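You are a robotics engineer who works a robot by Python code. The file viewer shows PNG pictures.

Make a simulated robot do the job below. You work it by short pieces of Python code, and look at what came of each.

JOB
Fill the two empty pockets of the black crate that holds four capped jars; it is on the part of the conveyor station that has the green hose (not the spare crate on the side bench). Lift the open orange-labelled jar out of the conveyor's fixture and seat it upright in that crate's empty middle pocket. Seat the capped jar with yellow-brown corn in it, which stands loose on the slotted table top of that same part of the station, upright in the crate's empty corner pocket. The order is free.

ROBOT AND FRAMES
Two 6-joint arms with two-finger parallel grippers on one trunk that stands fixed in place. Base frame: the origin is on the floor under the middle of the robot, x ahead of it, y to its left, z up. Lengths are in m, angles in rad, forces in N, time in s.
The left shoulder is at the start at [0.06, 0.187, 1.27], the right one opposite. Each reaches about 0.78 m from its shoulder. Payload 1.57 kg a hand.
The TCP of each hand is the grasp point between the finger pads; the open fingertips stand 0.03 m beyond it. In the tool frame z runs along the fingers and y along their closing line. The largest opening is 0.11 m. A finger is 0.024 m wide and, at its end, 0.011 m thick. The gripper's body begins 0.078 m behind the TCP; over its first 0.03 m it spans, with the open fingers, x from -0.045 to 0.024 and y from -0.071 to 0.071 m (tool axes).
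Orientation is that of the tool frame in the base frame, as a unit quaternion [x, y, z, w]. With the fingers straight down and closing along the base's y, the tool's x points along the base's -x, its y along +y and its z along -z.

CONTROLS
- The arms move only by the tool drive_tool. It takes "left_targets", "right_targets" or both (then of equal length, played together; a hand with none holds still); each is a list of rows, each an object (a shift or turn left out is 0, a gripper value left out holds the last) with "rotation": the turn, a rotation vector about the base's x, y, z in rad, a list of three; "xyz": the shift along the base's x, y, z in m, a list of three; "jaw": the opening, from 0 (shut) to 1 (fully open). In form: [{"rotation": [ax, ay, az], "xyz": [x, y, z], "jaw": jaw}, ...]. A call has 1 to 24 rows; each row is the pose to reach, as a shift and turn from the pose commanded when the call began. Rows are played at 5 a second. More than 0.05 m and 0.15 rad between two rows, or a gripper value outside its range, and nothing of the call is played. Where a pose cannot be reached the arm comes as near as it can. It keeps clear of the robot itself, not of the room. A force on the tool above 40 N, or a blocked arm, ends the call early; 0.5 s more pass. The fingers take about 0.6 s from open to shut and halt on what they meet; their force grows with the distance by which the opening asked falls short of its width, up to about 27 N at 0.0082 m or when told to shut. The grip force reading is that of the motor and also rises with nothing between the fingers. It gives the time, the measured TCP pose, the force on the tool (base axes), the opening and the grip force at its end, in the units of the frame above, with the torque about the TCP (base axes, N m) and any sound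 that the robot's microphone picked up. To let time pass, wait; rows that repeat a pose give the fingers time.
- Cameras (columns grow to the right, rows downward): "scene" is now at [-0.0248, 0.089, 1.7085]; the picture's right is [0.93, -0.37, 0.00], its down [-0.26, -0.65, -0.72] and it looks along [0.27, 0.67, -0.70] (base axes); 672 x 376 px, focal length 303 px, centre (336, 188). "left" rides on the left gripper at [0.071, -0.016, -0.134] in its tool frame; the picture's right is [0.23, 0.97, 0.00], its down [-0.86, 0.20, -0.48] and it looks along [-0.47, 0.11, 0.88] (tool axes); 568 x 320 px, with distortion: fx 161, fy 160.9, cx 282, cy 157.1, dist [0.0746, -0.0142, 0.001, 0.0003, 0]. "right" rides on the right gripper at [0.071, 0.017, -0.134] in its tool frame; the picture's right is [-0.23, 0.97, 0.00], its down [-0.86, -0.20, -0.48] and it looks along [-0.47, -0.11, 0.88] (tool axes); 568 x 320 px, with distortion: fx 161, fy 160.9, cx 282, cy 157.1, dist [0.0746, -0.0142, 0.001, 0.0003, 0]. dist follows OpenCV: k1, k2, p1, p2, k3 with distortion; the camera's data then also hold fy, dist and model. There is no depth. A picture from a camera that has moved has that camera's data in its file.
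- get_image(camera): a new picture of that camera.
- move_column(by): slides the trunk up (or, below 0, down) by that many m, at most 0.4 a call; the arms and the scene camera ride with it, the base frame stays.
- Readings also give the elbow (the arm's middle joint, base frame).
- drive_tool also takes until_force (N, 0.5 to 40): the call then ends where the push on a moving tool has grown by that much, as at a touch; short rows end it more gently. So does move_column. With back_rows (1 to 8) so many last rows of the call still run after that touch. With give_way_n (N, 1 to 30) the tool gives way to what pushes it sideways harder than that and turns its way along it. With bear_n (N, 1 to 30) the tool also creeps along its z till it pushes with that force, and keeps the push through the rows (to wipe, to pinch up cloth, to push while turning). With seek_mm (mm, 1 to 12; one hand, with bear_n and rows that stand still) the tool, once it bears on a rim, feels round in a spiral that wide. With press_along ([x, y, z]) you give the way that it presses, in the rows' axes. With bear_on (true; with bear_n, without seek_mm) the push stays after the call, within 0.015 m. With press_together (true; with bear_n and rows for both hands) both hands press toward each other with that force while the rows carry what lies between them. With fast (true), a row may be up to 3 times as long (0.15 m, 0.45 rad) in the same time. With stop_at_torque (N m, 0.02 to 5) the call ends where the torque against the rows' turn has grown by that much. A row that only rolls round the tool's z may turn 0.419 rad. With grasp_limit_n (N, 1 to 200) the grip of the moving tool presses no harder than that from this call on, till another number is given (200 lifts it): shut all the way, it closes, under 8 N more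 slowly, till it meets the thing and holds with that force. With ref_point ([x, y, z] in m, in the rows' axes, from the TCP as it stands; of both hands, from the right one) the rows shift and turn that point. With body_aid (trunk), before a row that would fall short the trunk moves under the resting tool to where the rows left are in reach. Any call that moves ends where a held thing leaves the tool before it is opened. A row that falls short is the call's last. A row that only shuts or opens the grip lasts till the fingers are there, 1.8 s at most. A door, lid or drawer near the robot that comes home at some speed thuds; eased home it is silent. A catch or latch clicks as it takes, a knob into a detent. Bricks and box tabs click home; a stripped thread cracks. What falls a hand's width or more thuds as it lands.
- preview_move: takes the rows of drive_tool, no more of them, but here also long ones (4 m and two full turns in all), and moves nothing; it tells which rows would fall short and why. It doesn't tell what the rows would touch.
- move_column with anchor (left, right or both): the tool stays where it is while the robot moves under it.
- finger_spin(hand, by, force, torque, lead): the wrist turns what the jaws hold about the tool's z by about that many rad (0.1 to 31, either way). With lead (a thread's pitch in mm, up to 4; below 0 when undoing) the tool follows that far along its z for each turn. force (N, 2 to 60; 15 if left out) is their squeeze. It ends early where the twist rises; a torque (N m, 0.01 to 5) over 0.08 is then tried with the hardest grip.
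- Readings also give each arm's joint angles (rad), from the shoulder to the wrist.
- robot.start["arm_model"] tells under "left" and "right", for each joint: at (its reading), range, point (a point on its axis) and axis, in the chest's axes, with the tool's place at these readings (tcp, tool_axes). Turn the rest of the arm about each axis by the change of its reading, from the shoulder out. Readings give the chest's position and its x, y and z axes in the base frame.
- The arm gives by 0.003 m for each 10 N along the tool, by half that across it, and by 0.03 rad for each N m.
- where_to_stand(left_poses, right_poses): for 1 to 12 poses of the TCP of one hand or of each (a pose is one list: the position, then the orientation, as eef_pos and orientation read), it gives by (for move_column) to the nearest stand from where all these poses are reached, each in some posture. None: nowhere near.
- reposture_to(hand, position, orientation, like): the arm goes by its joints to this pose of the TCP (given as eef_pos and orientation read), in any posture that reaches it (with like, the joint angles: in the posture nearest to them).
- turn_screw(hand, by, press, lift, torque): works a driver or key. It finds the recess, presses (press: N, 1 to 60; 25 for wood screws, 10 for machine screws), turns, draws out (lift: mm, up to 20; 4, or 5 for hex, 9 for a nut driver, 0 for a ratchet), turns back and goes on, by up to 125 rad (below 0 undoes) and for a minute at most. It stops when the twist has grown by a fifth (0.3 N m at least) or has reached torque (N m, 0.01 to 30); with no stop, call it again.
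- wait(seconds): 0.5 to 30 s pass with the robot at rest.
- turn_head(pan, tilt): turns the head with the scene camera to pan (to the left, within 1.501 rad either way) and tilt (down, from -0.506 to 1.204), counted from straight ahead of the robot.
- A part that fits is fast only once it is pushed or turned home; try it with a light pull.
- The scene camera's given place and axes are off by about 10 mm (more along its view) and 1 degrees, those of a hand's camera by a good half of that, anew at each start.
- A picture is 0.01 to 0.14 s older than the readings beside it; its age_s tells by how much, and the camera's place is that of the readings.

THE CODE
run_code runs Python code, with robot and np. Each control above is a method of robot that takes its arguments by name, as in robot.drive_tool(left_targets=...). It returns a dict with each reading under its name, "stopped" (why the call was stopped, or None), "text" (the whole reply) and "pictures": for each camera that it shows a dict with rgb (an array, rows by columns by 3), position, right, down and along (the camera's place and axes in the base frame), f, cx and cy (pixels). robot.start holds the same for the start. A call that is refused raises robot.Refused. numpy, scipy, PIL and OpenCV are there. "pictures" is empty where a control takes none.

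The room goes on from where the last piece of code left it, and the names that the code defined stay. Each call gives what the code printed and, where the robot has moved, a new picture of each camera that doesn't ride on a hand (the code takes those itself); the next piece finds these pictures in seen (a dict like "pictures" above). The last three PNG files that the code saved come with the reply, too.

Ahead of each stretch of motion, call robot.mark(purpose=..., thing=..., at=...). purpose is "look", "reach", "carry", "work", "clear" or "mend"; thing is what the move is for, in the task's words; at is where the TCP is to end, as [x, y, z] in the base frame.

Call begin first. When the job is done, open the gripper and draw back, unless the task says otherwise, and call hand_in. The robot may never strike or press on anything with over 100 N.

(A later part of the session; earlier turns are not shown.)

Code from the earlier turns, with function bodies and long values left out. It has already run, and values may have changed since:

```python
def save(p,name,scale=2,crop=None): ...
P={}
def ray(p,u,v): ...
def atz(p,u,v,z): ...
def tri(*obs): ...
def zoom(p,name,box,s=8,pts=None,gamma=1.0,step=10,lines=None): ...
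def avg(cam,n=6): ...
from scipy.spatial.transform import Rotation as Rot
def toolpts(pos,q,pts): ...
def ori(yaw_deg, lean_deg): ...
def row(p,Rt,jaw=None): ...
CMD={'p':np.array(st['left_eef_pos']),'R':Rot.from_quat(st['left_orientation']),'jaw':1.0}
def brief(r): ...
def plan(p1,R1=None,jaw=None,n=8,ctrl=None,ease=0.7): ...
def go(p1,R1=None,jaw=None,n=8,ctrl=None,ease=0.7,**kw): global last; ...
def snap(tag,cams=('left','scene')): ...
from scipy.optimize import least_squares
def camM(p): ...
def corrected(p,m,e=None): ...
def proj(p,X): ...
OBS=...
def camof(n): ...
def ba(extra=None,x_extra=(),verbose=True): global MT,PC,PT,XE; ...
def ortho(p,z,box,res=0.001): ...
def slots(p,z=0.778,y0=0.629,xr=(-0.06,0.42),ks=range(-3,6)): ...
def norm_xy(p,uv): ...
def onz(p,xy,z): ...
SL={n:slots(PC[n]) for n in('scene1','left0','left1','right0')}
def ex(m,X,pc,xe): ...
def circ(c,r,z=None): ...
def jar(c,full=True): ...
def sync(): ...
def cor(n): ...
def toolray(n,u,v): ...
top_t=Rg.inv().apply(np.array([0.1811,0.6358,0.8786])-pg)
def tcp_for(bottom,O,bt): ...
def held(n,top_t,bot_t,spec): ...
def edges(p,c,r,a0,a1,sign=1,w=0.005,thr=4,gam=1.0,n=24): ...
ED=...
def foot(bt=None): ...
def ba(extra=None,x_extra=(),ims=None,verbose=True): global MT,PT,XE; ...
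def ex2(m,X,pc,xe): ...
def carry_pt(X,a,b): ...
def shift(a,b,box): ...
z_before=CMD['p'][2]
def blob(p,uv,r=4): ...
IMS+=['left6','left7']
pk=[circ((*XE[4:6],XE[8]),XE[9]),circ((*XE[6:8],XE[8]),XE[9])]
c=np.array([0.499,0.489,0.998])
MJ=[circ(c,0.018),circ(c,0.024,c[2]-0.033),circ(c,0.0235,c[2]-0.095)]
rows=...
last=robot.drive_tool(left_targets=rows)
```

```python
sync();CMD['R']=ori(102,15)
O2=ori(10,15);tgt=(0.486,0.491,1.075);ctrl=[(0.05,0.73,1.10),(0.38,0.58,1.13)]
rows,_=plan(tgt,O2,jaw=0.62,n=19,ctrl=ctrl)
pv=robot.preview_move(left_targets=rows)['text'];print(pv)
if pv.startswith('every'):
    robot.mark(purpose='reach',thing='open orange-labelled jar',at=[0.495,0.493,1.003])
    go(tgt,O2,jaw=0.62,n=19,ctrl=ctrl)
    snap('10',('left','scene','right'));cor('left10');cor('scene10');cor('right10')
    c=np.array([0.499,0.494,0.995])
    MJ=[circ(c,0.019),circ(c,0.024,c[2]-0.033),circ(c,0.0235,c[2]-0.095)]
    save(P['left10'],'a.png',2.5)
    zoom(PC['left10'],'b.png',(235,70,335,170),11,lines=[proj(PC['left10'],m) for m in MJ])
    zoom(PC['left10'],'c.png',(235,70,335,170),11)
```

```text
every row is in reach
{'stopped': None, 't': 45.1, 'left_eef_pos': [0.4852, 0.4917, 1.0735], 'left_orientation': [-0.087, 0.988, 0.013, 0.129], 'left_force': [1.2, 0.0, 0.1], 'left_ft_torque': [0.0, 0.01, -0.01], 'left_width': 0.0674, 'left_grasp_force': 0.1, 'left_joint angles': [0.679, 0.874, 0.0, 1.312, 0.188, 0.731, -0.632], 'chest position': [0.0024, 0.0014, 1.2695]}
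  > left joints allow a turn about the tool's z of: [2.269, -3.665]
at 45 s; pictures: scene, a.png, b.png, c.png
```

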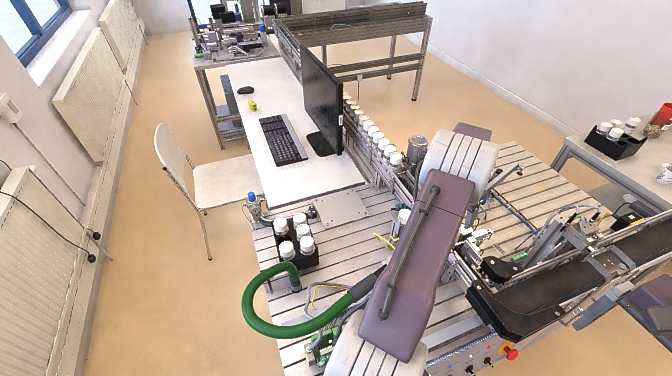

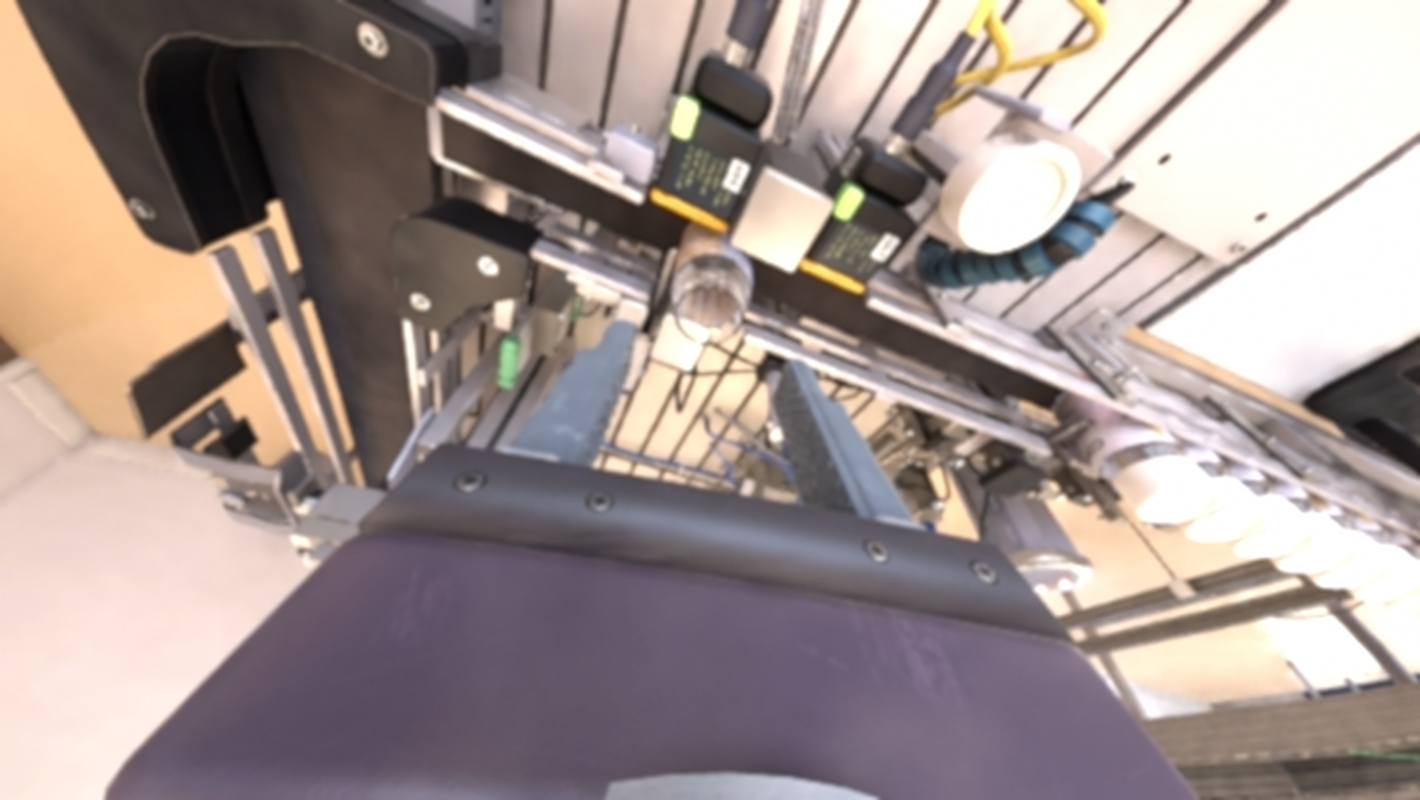

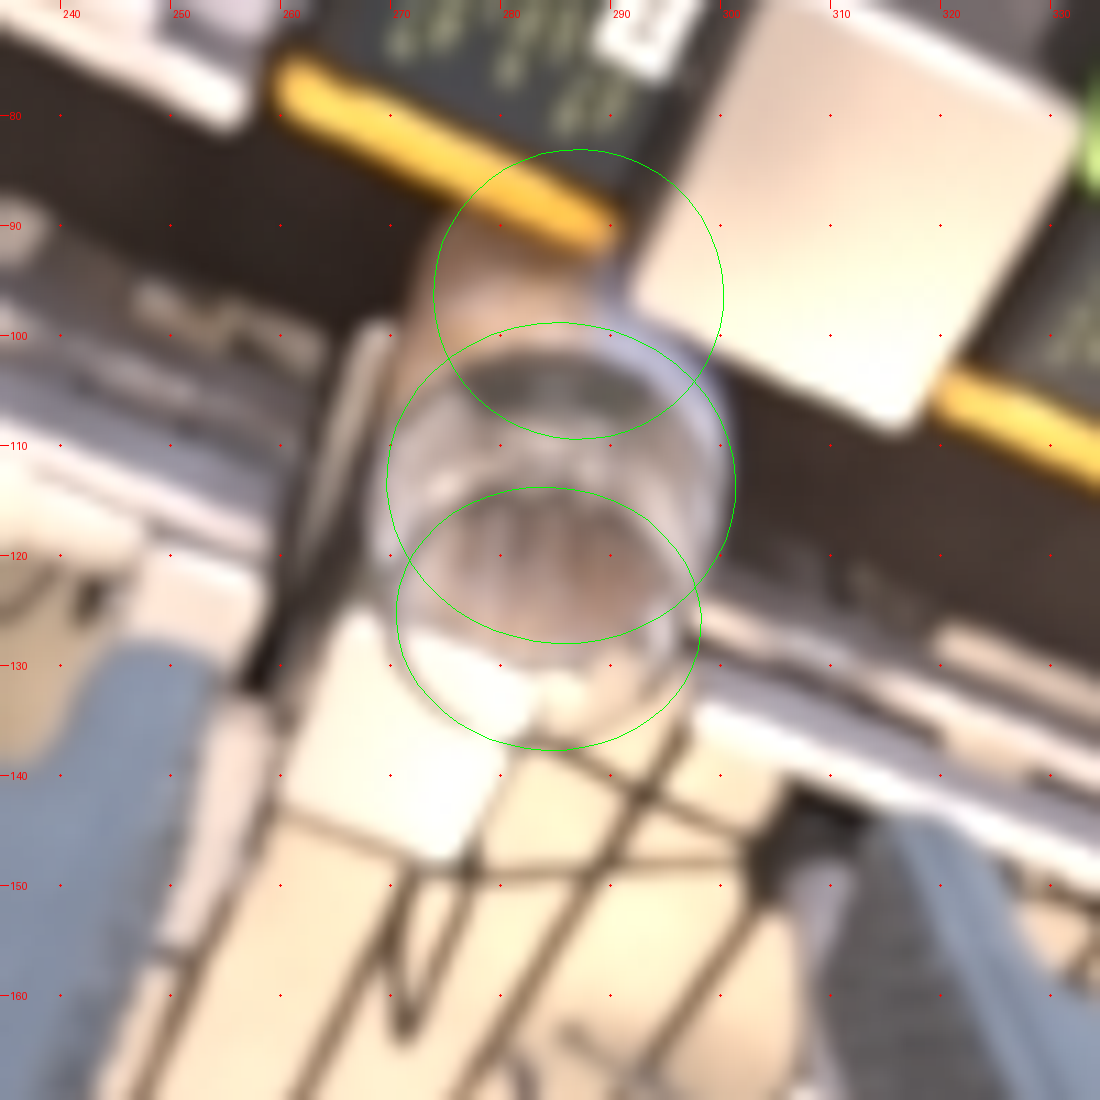

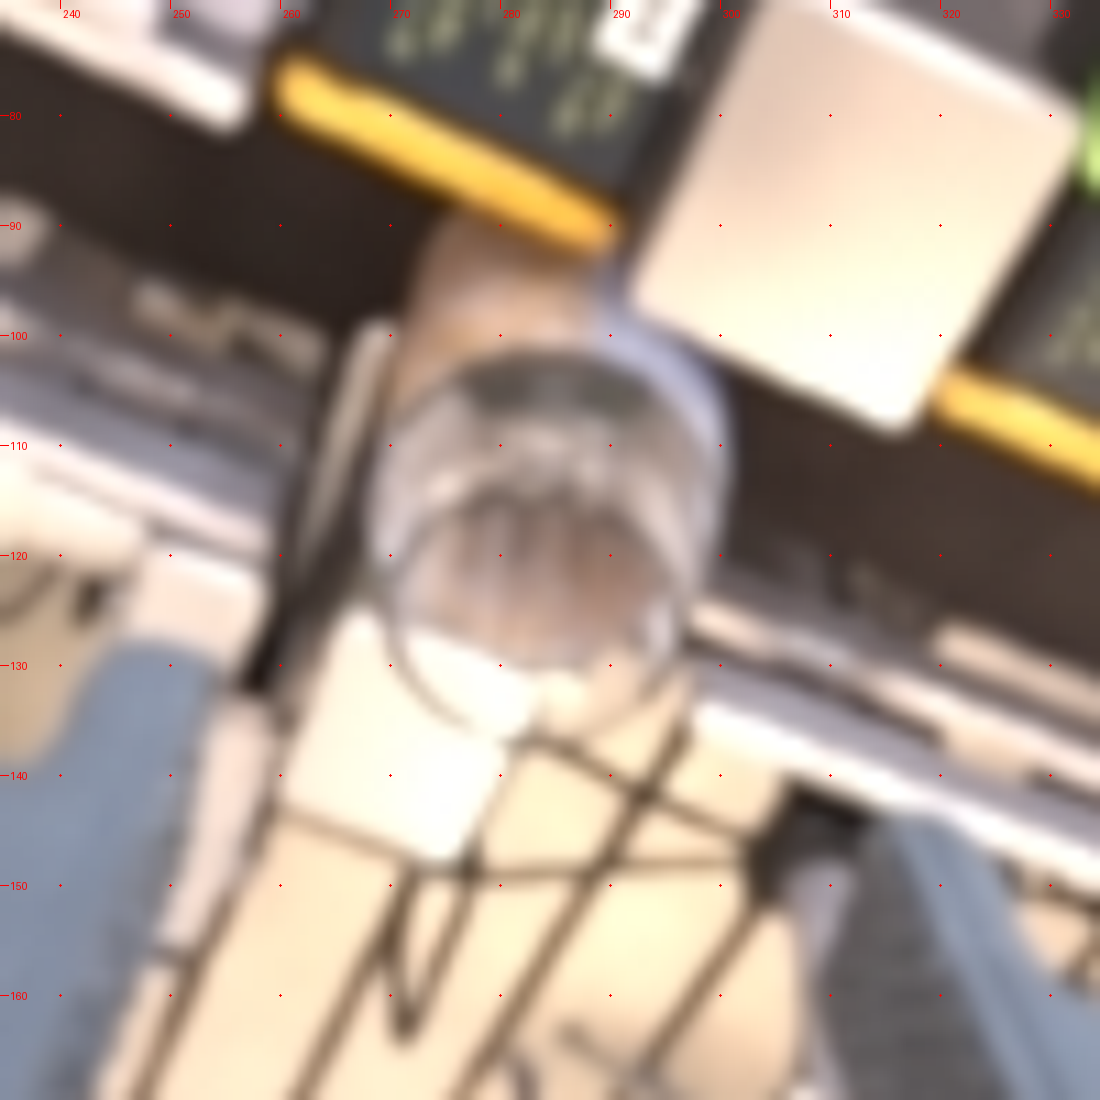

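```python
for k,uv in dict(led1=(273.4,46.9),tag1=(294.1,69.7),led2=(339,80.5),blk=(312,88),scr=(194.9,105.7)).items(): OBS[k]['left10']=uv
for k in('h3','h4'): OBS[k]['left10']=blob(P['left10'],proj(PC['left10'],PT[k])[0],5)
for k in('h1','h2','h3','h4'):
    OBS[k]['scene10']=blob(P['scene10'],proj(PC['scene10'],PT[k])[0],2)
    for n in('left8','left9'): OBS[k][n]=blob(P[n],proj(PC[n],PT[k])[0],6)
OBS['rim']={'left10':(283.3,126),'right0':(487.3,98.5)}
for n in('left8','left9','left10','scene10'): SL[n]=slots(PC[n],0.776,0.6307,ks=range(-6,6))
SLN={n:norm_xy(P[n],v[:,1:]) for n,v in SL.items() if len(v)}
IMS+=['left8','left9','left10','scene10']
ba(ex2,XE,IMS)
c=PT['rim']
MJ=[circ(c,0.0185),circ(c,0.024,c[2]-0.028),circ(c,0.0235,c[2]-0.092)]
zoom(PC['scene2'],'a.png',(425,205,480,260),15,lines=[proj(PC['scene2'],m) for m in MJ])
zoom(PC['right0'],'b.png',(425,65,515,130),13,lines=[proj(PC['right0'],m) for m in MJ])
zoom(PC['left10'],'c.png',(250,75,320,145),13,lines=[proj(PC['left10'],m) for m in MJ])
```

```text
cost 78.85852447894416 775
scene [-0.0115 -0.0007  0.0059 -0.0053 -0.0042 -0.0068] [0.0033 0.0024 0.0019 0.0021 0.0032 0.0021]
left [-0.0009 -0.0027 -0.0036 -0.0054  0.0036 -0.0039] [0.0005 0.0008 0.0011 0.0016 0.002  0.0019]
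right [ 0.0041  0.0032  0.0061 -0.0062 -0.0025  0.0048] [0.0033 0.0032 0.0037 0.0062 0.0057 0.0051]
left0 [ 0.0006  0.0005 -0.0004  0.0003 -0.0001  0.001 ]
left1 [-0.0002  0.0003  0.0011  0.0007  0.      0.0005]
left2 [ 0.0002 -0.0004 -0.001  -0.0007  0.0001 -0.0005]
left4 [-0.0004  0.0002 -0.0003  0.0001  0.0008 -0.001 ]
left5 [ 0.     -0.0017  0.0005 -0.0002 -0.0009 -0.0005]
left6 [ 0.     -0.0002 -0.0003 -0.0004  0.     -0.0002]
left7 [ 0.001   0.0006  0.      0.0007 -0.0005 -0.0003]
left8 [ 0.0009  0.0008 -0.0001  0.0001 -0.0006  0.0025]
left9 [-0.0007 -0.0002  0.     -0.0001  0.0005 -0.0007]
left10 [-0.0005 -0.      0.0005  0.0005  0.0001  0.0001]
loose [0.1814 0.6361 0.8772] [0.0006 0.0014 0.0021] [0.3, 0.0, 0.1, 0.2]
A [0.0263 0.6581 0.9205] [0.0009 0.0011 0.0018] [0.2, 0.6, 0.5]
B [0.0886 0.6577 0.9205] [0.0009 0.0012 0.0019] [0.4, 0.7, 0.6]
C [0.0898 0.71   0.9201] [0.001  0.0015 0.002 ] [0.1, 0.1]
D [0.0904 0.7612 0.9195] [0.0009 0.0016 0.0019] [0.1, 0.3, 0.5]
s1 [0.2054 0.7957 0.786 ] [0.0009 0.0013 0.002 ] [0.0, 0.1, 0.4, 0.1, 0.1, 0.1]
h1 [0.2275 0.8079 0.785 ] [0.0008 0.0011 0.0016] [0.2, 0.2, 0.2, 0.2, 0.1, 0.1, 0.1, 0.0, 0.0, 0.3, 0.1]
h2 [0.2278 0.9222 0.7848] [0.001  0.0015 0.0017] [0.0, 0.0, 0.2, 0.0, 0.1, 0.1, 0.1, 0.1, 0.2, 0.0]
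s2 [0.2074 0.9408 0.7804] [0.0016 0.0048 0.0053] [0.3, 0.4, 0.3]
k1 [0.1707 0.8584 0.8085] [0.0012 0.0022 0.003 ] [0.1, 0.1, 0.1, 0.0, 0.0]
k2 [0.1706 0.8848 0.8082] [0.0013 0.0038 0.0044] [0.0, 0.0, 0.0]
cb [0.118  0.6313 0.8125] [0.0009 0.0013 0.0025] [0.4, 0.3, 0.3, 0.3]
horn [-2.000e-04  7.794e-01  9.162e-01] [0.0015 0.0045 0.0067] [0.9, 0.4]
led1 [0.4301 0.4475 0.9487] [0.0011 0.001  0.0021] [0.2, 0.2, 0.6, 0.3]
led2 [0.4296 0.5414 0.9502] [0.0011 0.0013 0.0024] [0.1, 0.2, 0.7, 0.2]
blk [0.4505 0.5115 0.958 ] [0.0012 0.0013 0.0022] [0.7, 0.3, 0.2, 0.5]
blk2 [0.5486 0.4934 0.9589] [0.0028 0.0032 0.0041] [0.2, 0.2]
post [0.5442 0.5624 1.0144] [0.0026 0.0034 0.0033] [0.1, 0.1]
tag1 [0.4409 0.4806 0.953 ] [0.0011 0.0011 0.0022] [0.5, 0.4, 0.1, 0.2]
scr [0.5424 0.367  0.9637] [0.0016 0.0012 0.0022] [0.2, 0.1, 0.1]
horn2 [-0.0031  0.6364  0.9046] [0.0022 0.0015 0.0019] [0.2, 0.1]
h3 [0.3434 0.9213 0.7857] [0.0011 0.0015 0.0017] [0.0, 0.1, 0.0, 0.0, 0.1, 0.0, 0.1, 0.2, 0.0]
h4 [0.3435 0.8075 0.7855] [0.0009 0.0013 0.0016] [0.1, 0.1, 0.2, 0.1, 0.1, 0.1, 0.1, 0.1, 0.2, 0.1]
rim [0.4992 0.4927 0.9948] [0.0015 0.0013 0.0022] [0.2, 0.4]
extra [ 7.755e-01  6.304e-01 -7.000e-04  5.000e-02  2.620e-02  7.598e-01
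  2.610e-02  7.089e-01  8.819e-01  2.400e-02] [0.0017 0.0007 0.0026 0.0001 0.0008 0.0012 0.0007 0.0009 0.002  0.0002]
at 45 s; pictures: a.png, b.png, c.png
```

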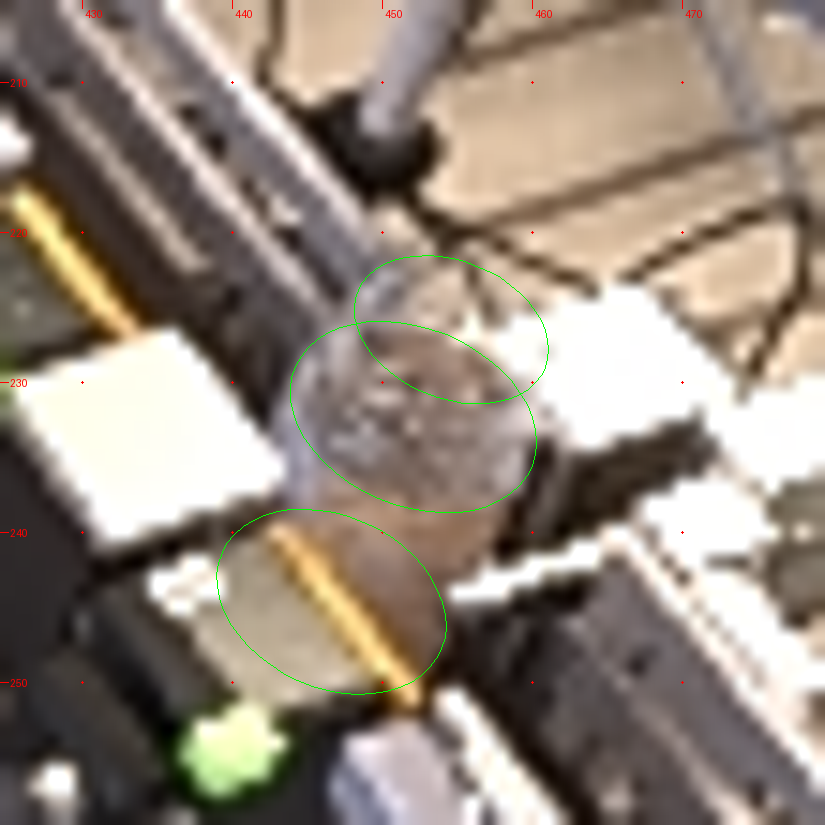

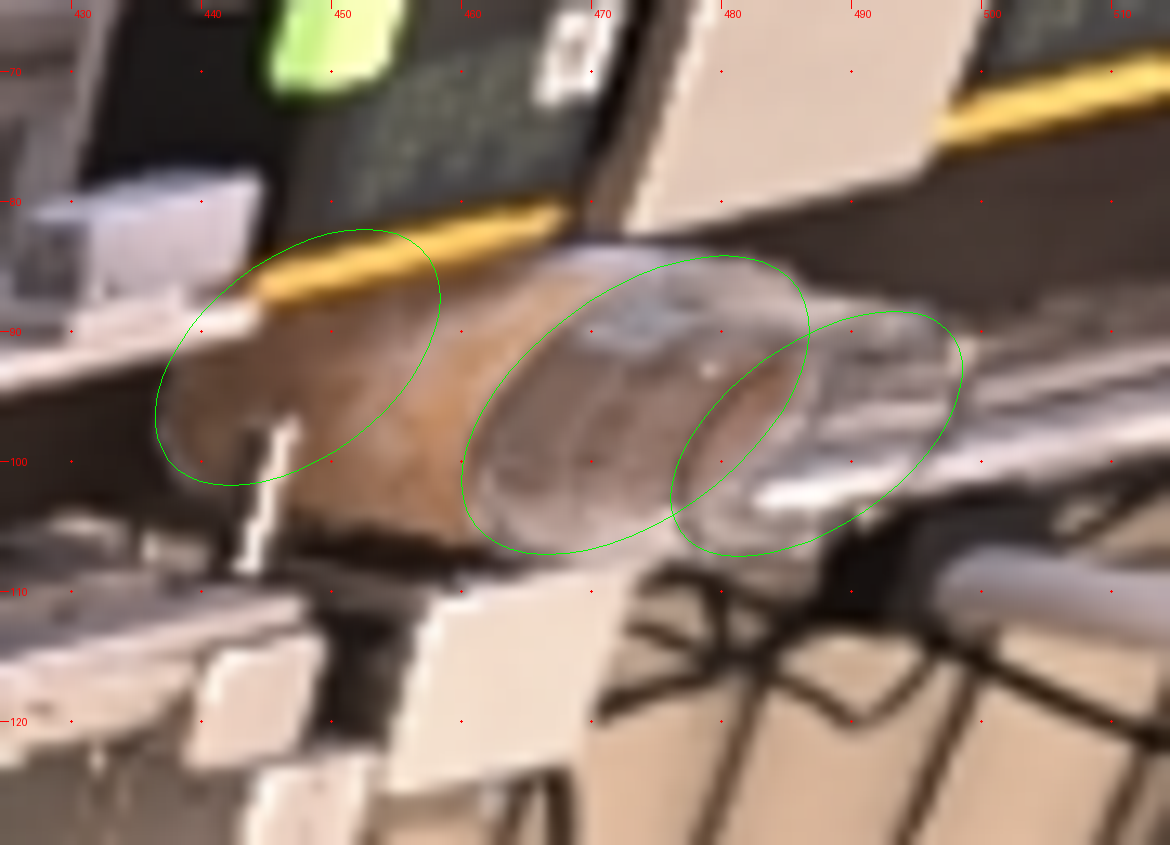

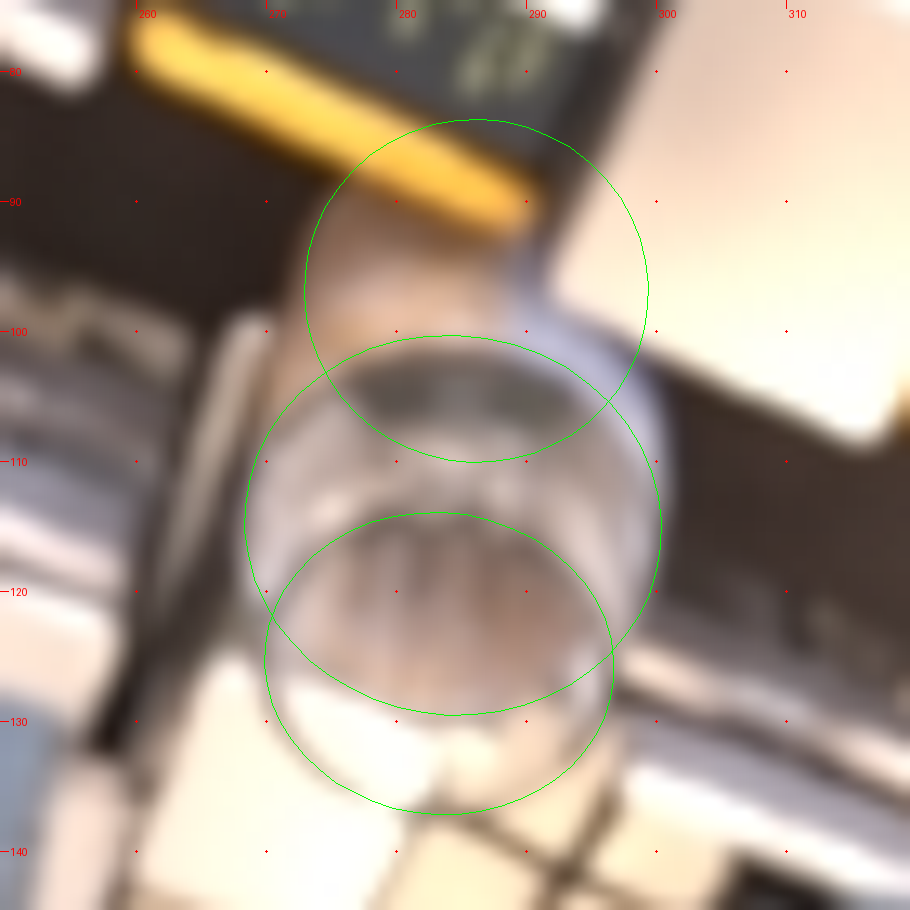

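```python
ln=[n for n in P if n.startswith('left')]
CAM_T=np.mean([Rot.from_quat(P[n]['q']).inv().apply(P[n]['position']-P[n]['tcp']) for n in ln],0);print(CAM_T)
def tcp_est(n):
    a=P[n]['position']-Rot.from_quat(P[n]['q']).apply(CAM_T);return (a+P[n]['tcp'])/2
CMD['p']=tcp_est('left10');print(CMD['p'])
go((0.4933,0.4917,1.0098),jaw=0.55,n=6)
snap('11',('left','right'));cor('left11');cor('right11');print(tcp_est('left11'))
zoom(PC['left11'],'a.png',(240,85,330,175),12,lines=[proj(PC['left11'],m) for m in MJ])
zoom(PC['right11'],'b.png',(425,55,568,140),9)
```

```text
[ 0.07141609 -0.01723743 -0.13432095]
[0.48567888 0.49188214 1.0729023 ]
{'stopped': None, 't': 46.7, 'left_eef_pos': [0.4936, 0.4912, 1.0106], 'left_orientation': [-0.086, 0.988, 0.009, 0.128], 'left_force': [0.3, 0.5, -0.2], 'left_ft_torque': [-0.03, -0.03, -0.02], 'left_width': 0.0615, 'left_grasp_force': 0.0, 'left_joint angles': [0.667, 1.028, 0.0, 1.269, 0.209, 0.628, -0.649], 'chest position': [0.0025, 0.0015, 1.2695]}
  > left joints allow a turn about the tool's z of: [2.269, -3.665]
[0.49370802 0.49094859 1.01080143]
at 47 s; pictures: scene, a.png, b.png
```

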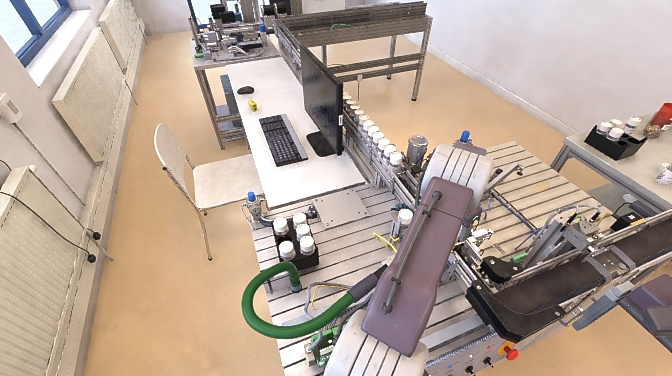

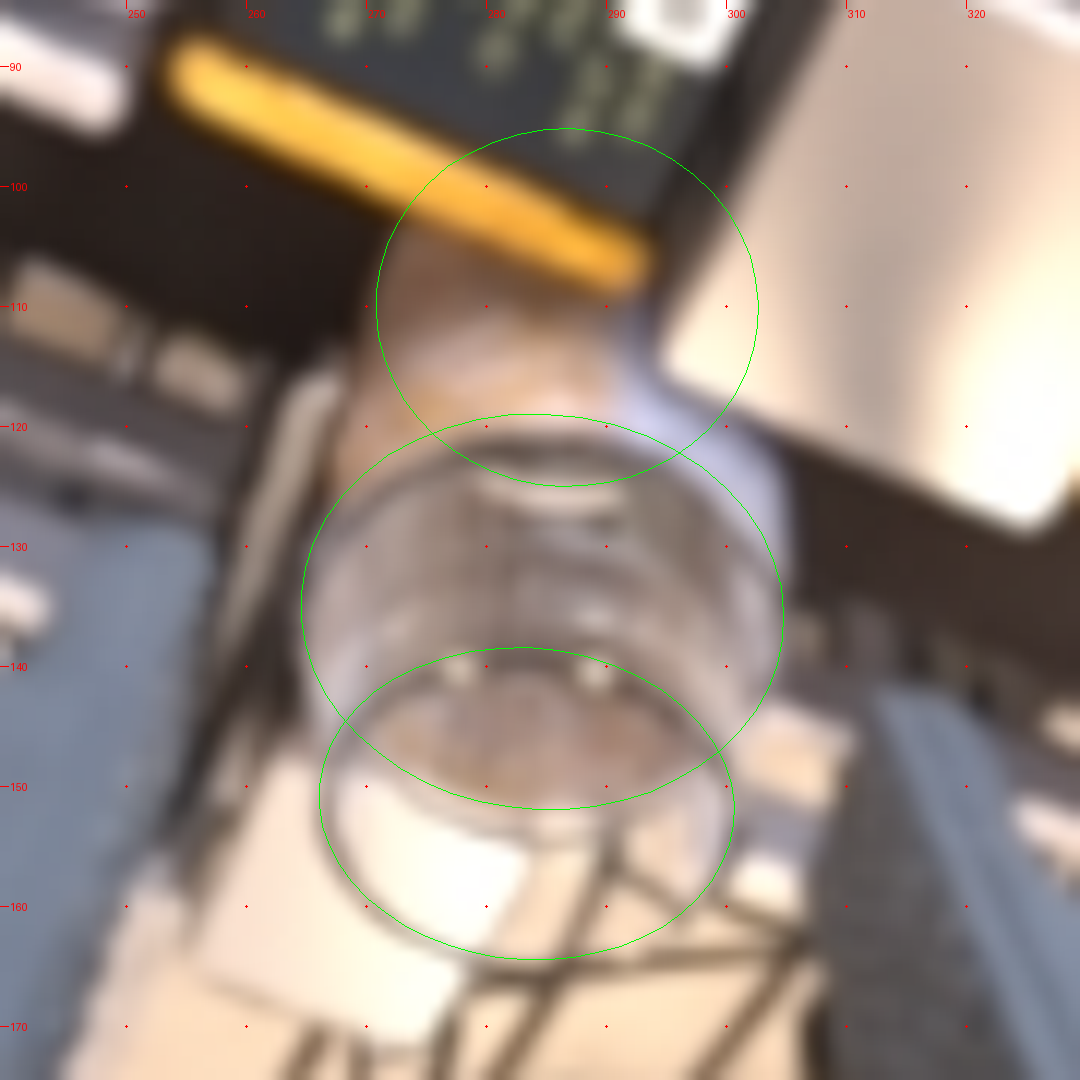

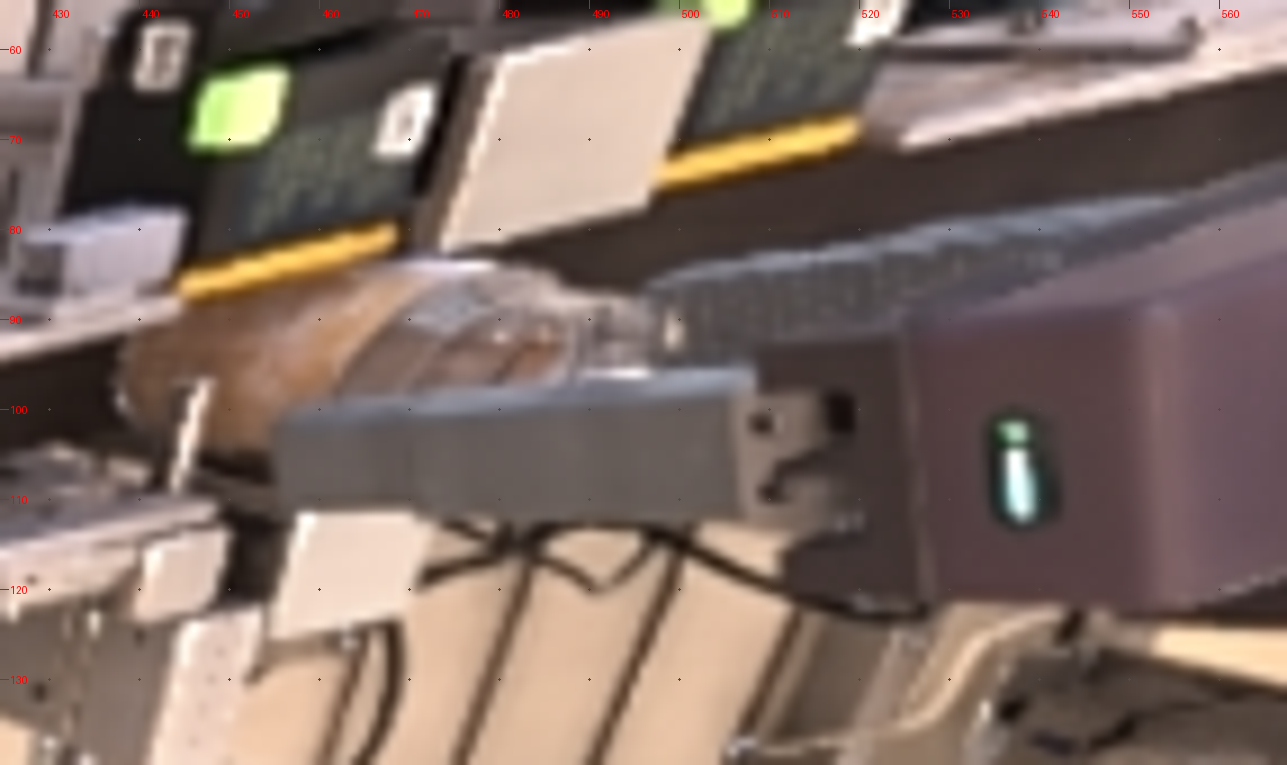

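```python
last=robot.drive_tool(left_targets=[{'jaw':0.0}],grasp_limit_n=22);CMD['jaw']=0.0;brief(last)
snap('12',('left','right'));cor('left12');cor('right12');print(tcp_est('left12'))
print(shift('left11','left12',(272,115,298,128)),shift('left11','left12',(262,88,290,100)))
zoom(PC['left12'],'a.png',(240,85,330,175),12,lines=[proj(PC['left12'],m) for m in MJ])
zoom(PC['right12'],'b.png',(425,55,568,140),9)
```

```text
{'stopped': None, 't': 48.1, 'left_eef_pos': [0.4919, 0.4921, 1.0132], 'left_orientation': [-0.087, 0.987, 0.011, 0.133], 'left_force': [0.2, -0.5, 5.0], 'left_ft_torque': [-0.02, -0.01, 0.0], 'left_width': 0.0373, 'left_grasp_force': 21.0, 'left_joint angles': [0.67, 1.021, 0.0, 1.279, 0.218, 0.618, -0.66], 'chest position': [-0.0002, 0.0016, 1.2698]}
  > left joints allow a turn about the tool's z of: [2.269, -3.665]
[0.49230916 0.49178068 1.01281803]
[-0.9  -0.08] [-0.37 -0.05]
at 48 s; pictures: scene, a.png, b.png
```

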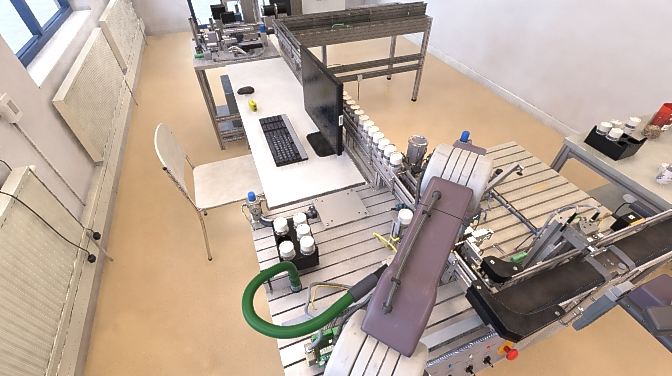

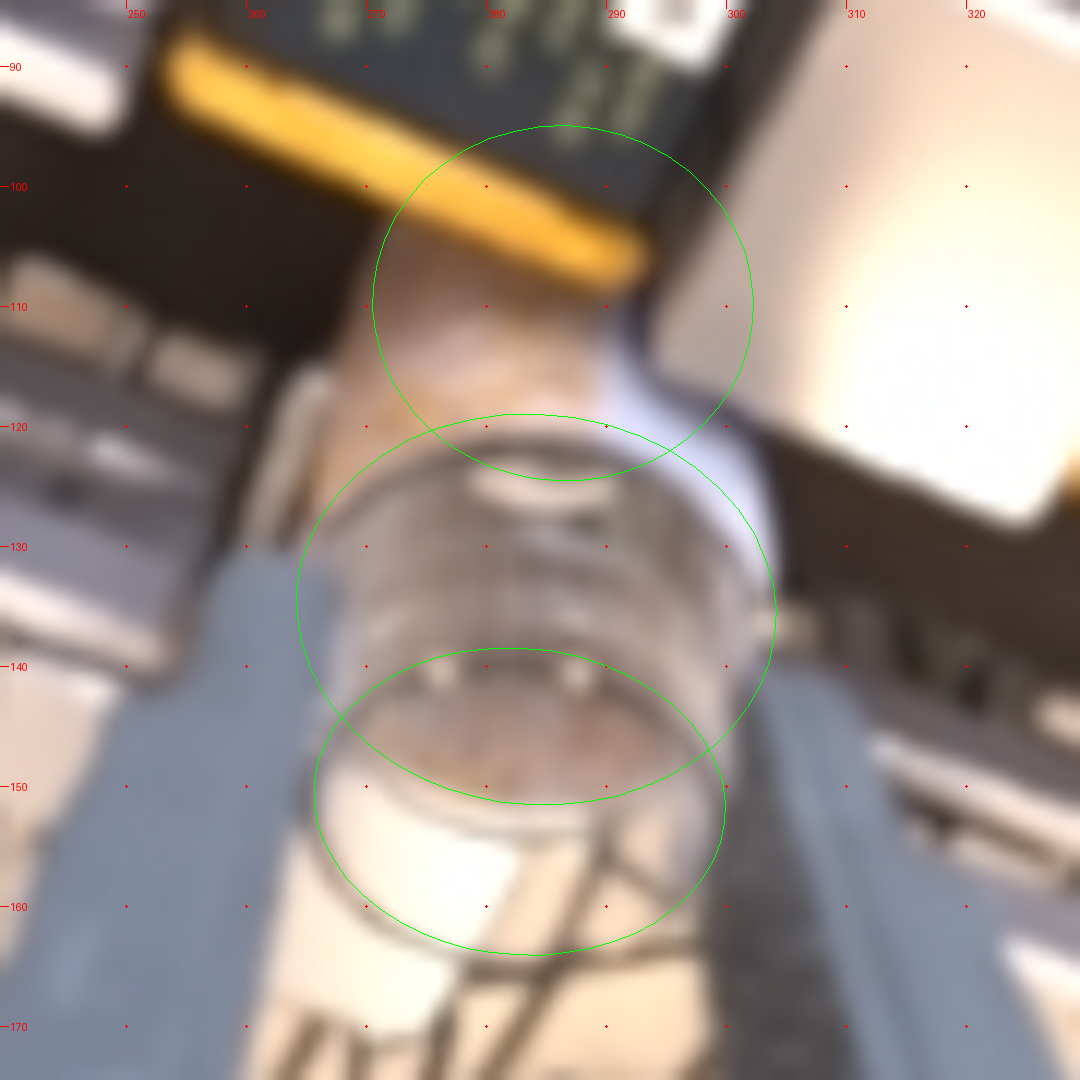

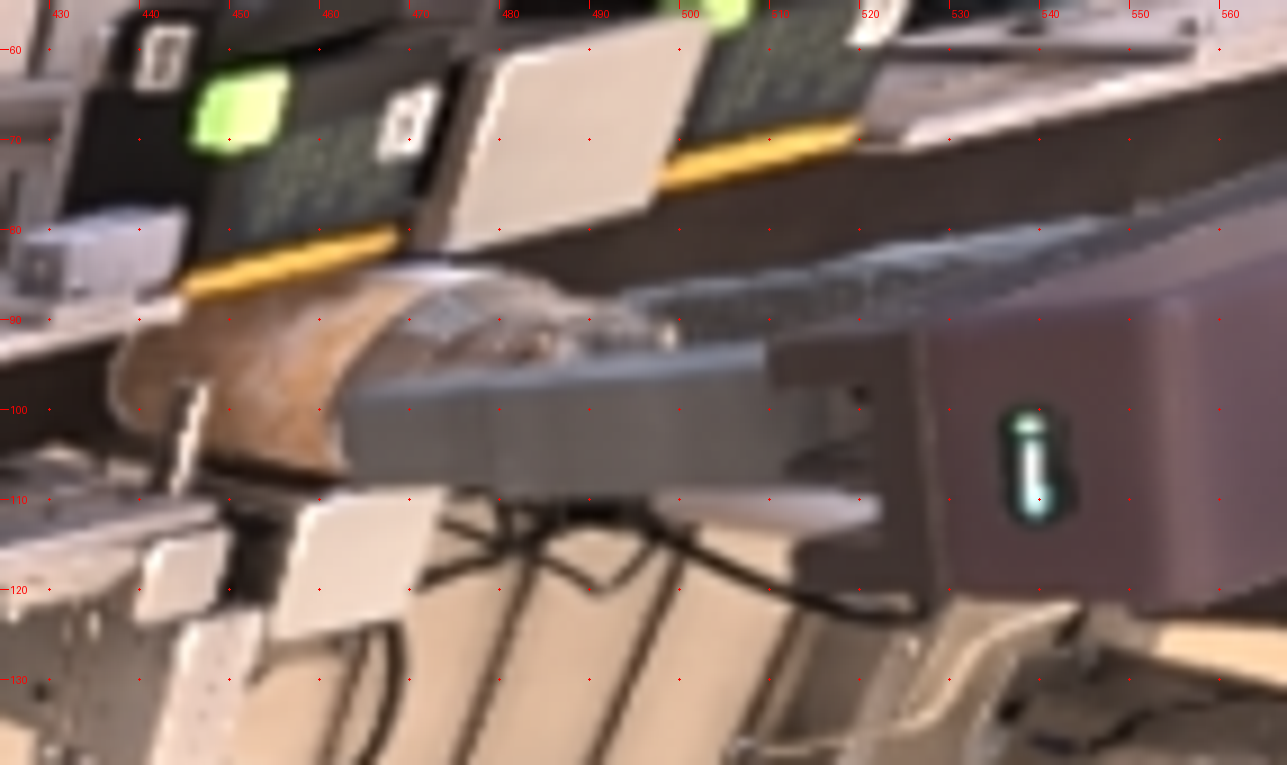

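```python
robot.mark(purpose='carry',thing='open orange-labelled jar',at=[0.025,0.702,0.927])
CMD['p']=np.array([0.4933,0.4914,1.0106])
go(CMD['p']+[0,0,0.07],n=7,ease=0.3,until_force=14)
snap('13',('left','right'));cor('left13');cor('right13');print(tcp_est('left13'))
print(shift('left12','left13',(272,115,298,128)))
d=tcp_est('left13')-tcp_est('left12')
zoom(PC['left13'],'a.png',(240,85,330,175),12,lines=[proj(PC['left13'],m+d) for m in MJ])
zoom(PC['right13'],'b.png',(425,55,568,150),9,lines=[proj(PC['right13'],m+d) for m in MJ])
```

```text
{'stopped': None, 't': 51.3, 'left_eef_pos': [0.4923, 0.4919, 1.0804], 'left_orientation': [-0.086, 0.988, 0.01, 0.13], 'left_force': [-0.8, 0.0, 0.2], 'left_ft_torque': [-0.01, 0.05, 0.02], 'left_width': 0.0373, 'left_grasp_force': 21.2, 'left_joint angles': [0.67, 0.881, 0.0, 1.265, 0.182, 0.77, -0.611], 'chest position': [0.0014, 0.0023, 1.27]}
  > left joints allow a turn about the tool's z of: [2.269, -3.491]
[0.49336504 0.49158886 1.08052847]
[-0.11  0.08]
at 51 s; pictures: scene, a.png, b.png
```

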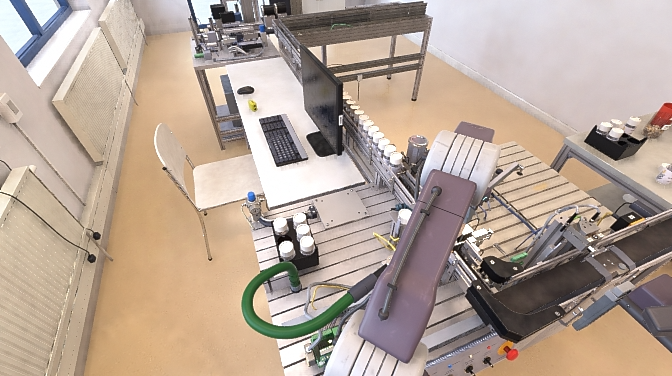

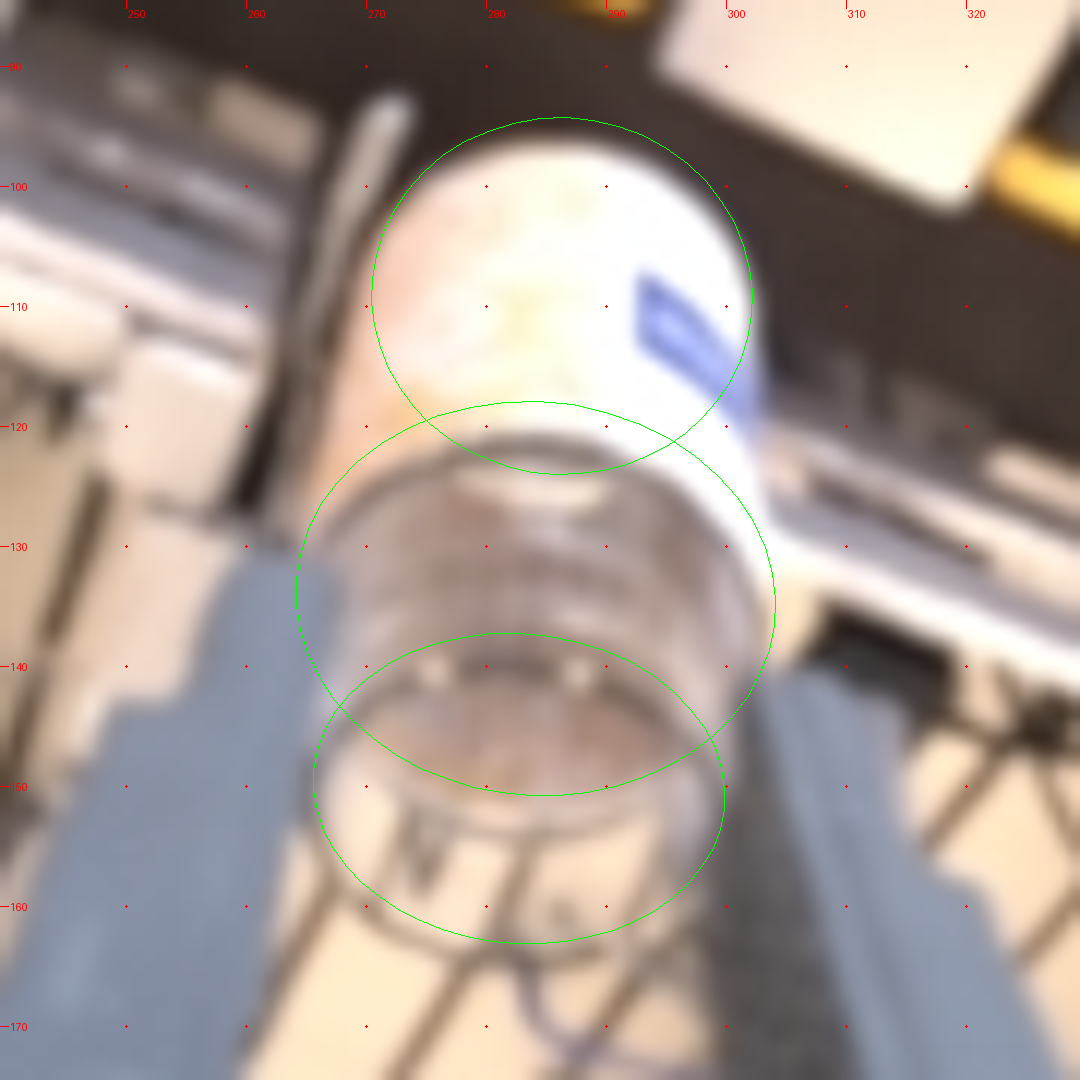

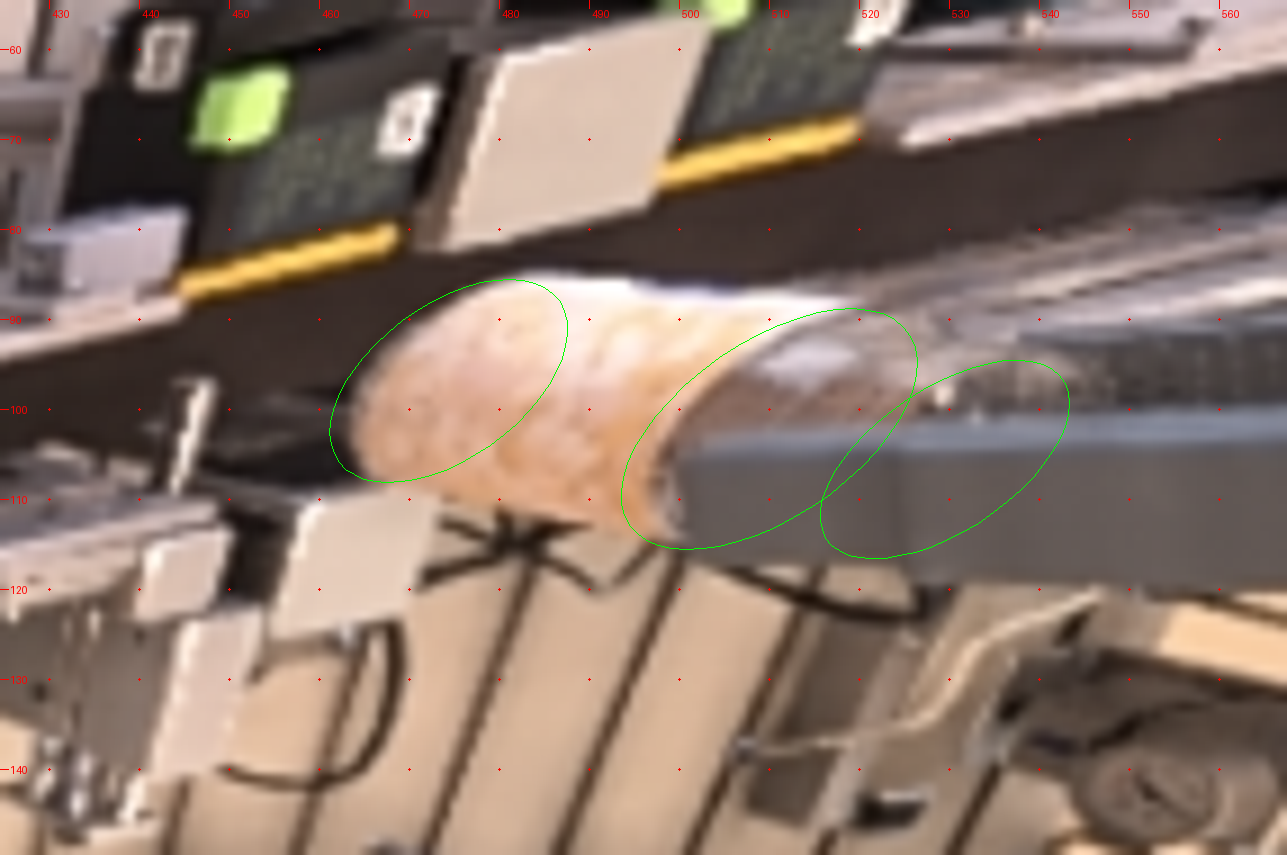

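```python
zoom(PC['left11'],'a.png',(150,20,520,200),4,pts=proj(PC['left11'],np.array([PT[k] for k in('led1','led2','tag1','blk','scr','h3','h4','rim')])))
for n in('left9','left8','scene10'):
    e=edges(PC[n],(0.0245,0.708,0.882),0.0238,*((-30,215) if n!='scene10' else (20,170)),w=0.004,n=36);ED[n,2]=e
    G=onz(PC[n],norm_xy(P[n],e),XE[8])
    s=least_squares(lambda x:np.linalg.norm(G[:,:2]-x[:2],axis=1)-XE[9],[0.025,0.708],loss='soft_l1',f_scale=0.0003)
    s2=least_squares(lambda x:np.linalg.norm(G[:,:2]-x[:2],axis=1)-x[2],[0.025,0.708,0.024],loss='soft_l1',f_scale=0.0003)
    print(n,len(e),s.x.round(4),s2.x.round(4),s.fun.std().round(4))
    if n=='left9': mid=np.r_[s.x,XE[8]]
zoom(PC['left9'],'b.png',(260,45,340,125),12,gamma=0.6,pts=ED['left9',2],lines=[proj(PC['left9'],circ(mid,0.024))])
```

```text
left9 28 [0.0253 0.7093] [0.0253 0.7093 0.024 ] 0.0006
left8 27 [0.0242 0.7106] [0.0241 0.7106 0.0243] 0.0006
scene10 22 [0.0247 0.7091] [0.0249 0.7106 0.023 ] 0.0006
at 51 s; pictures: a.png, b.png
```

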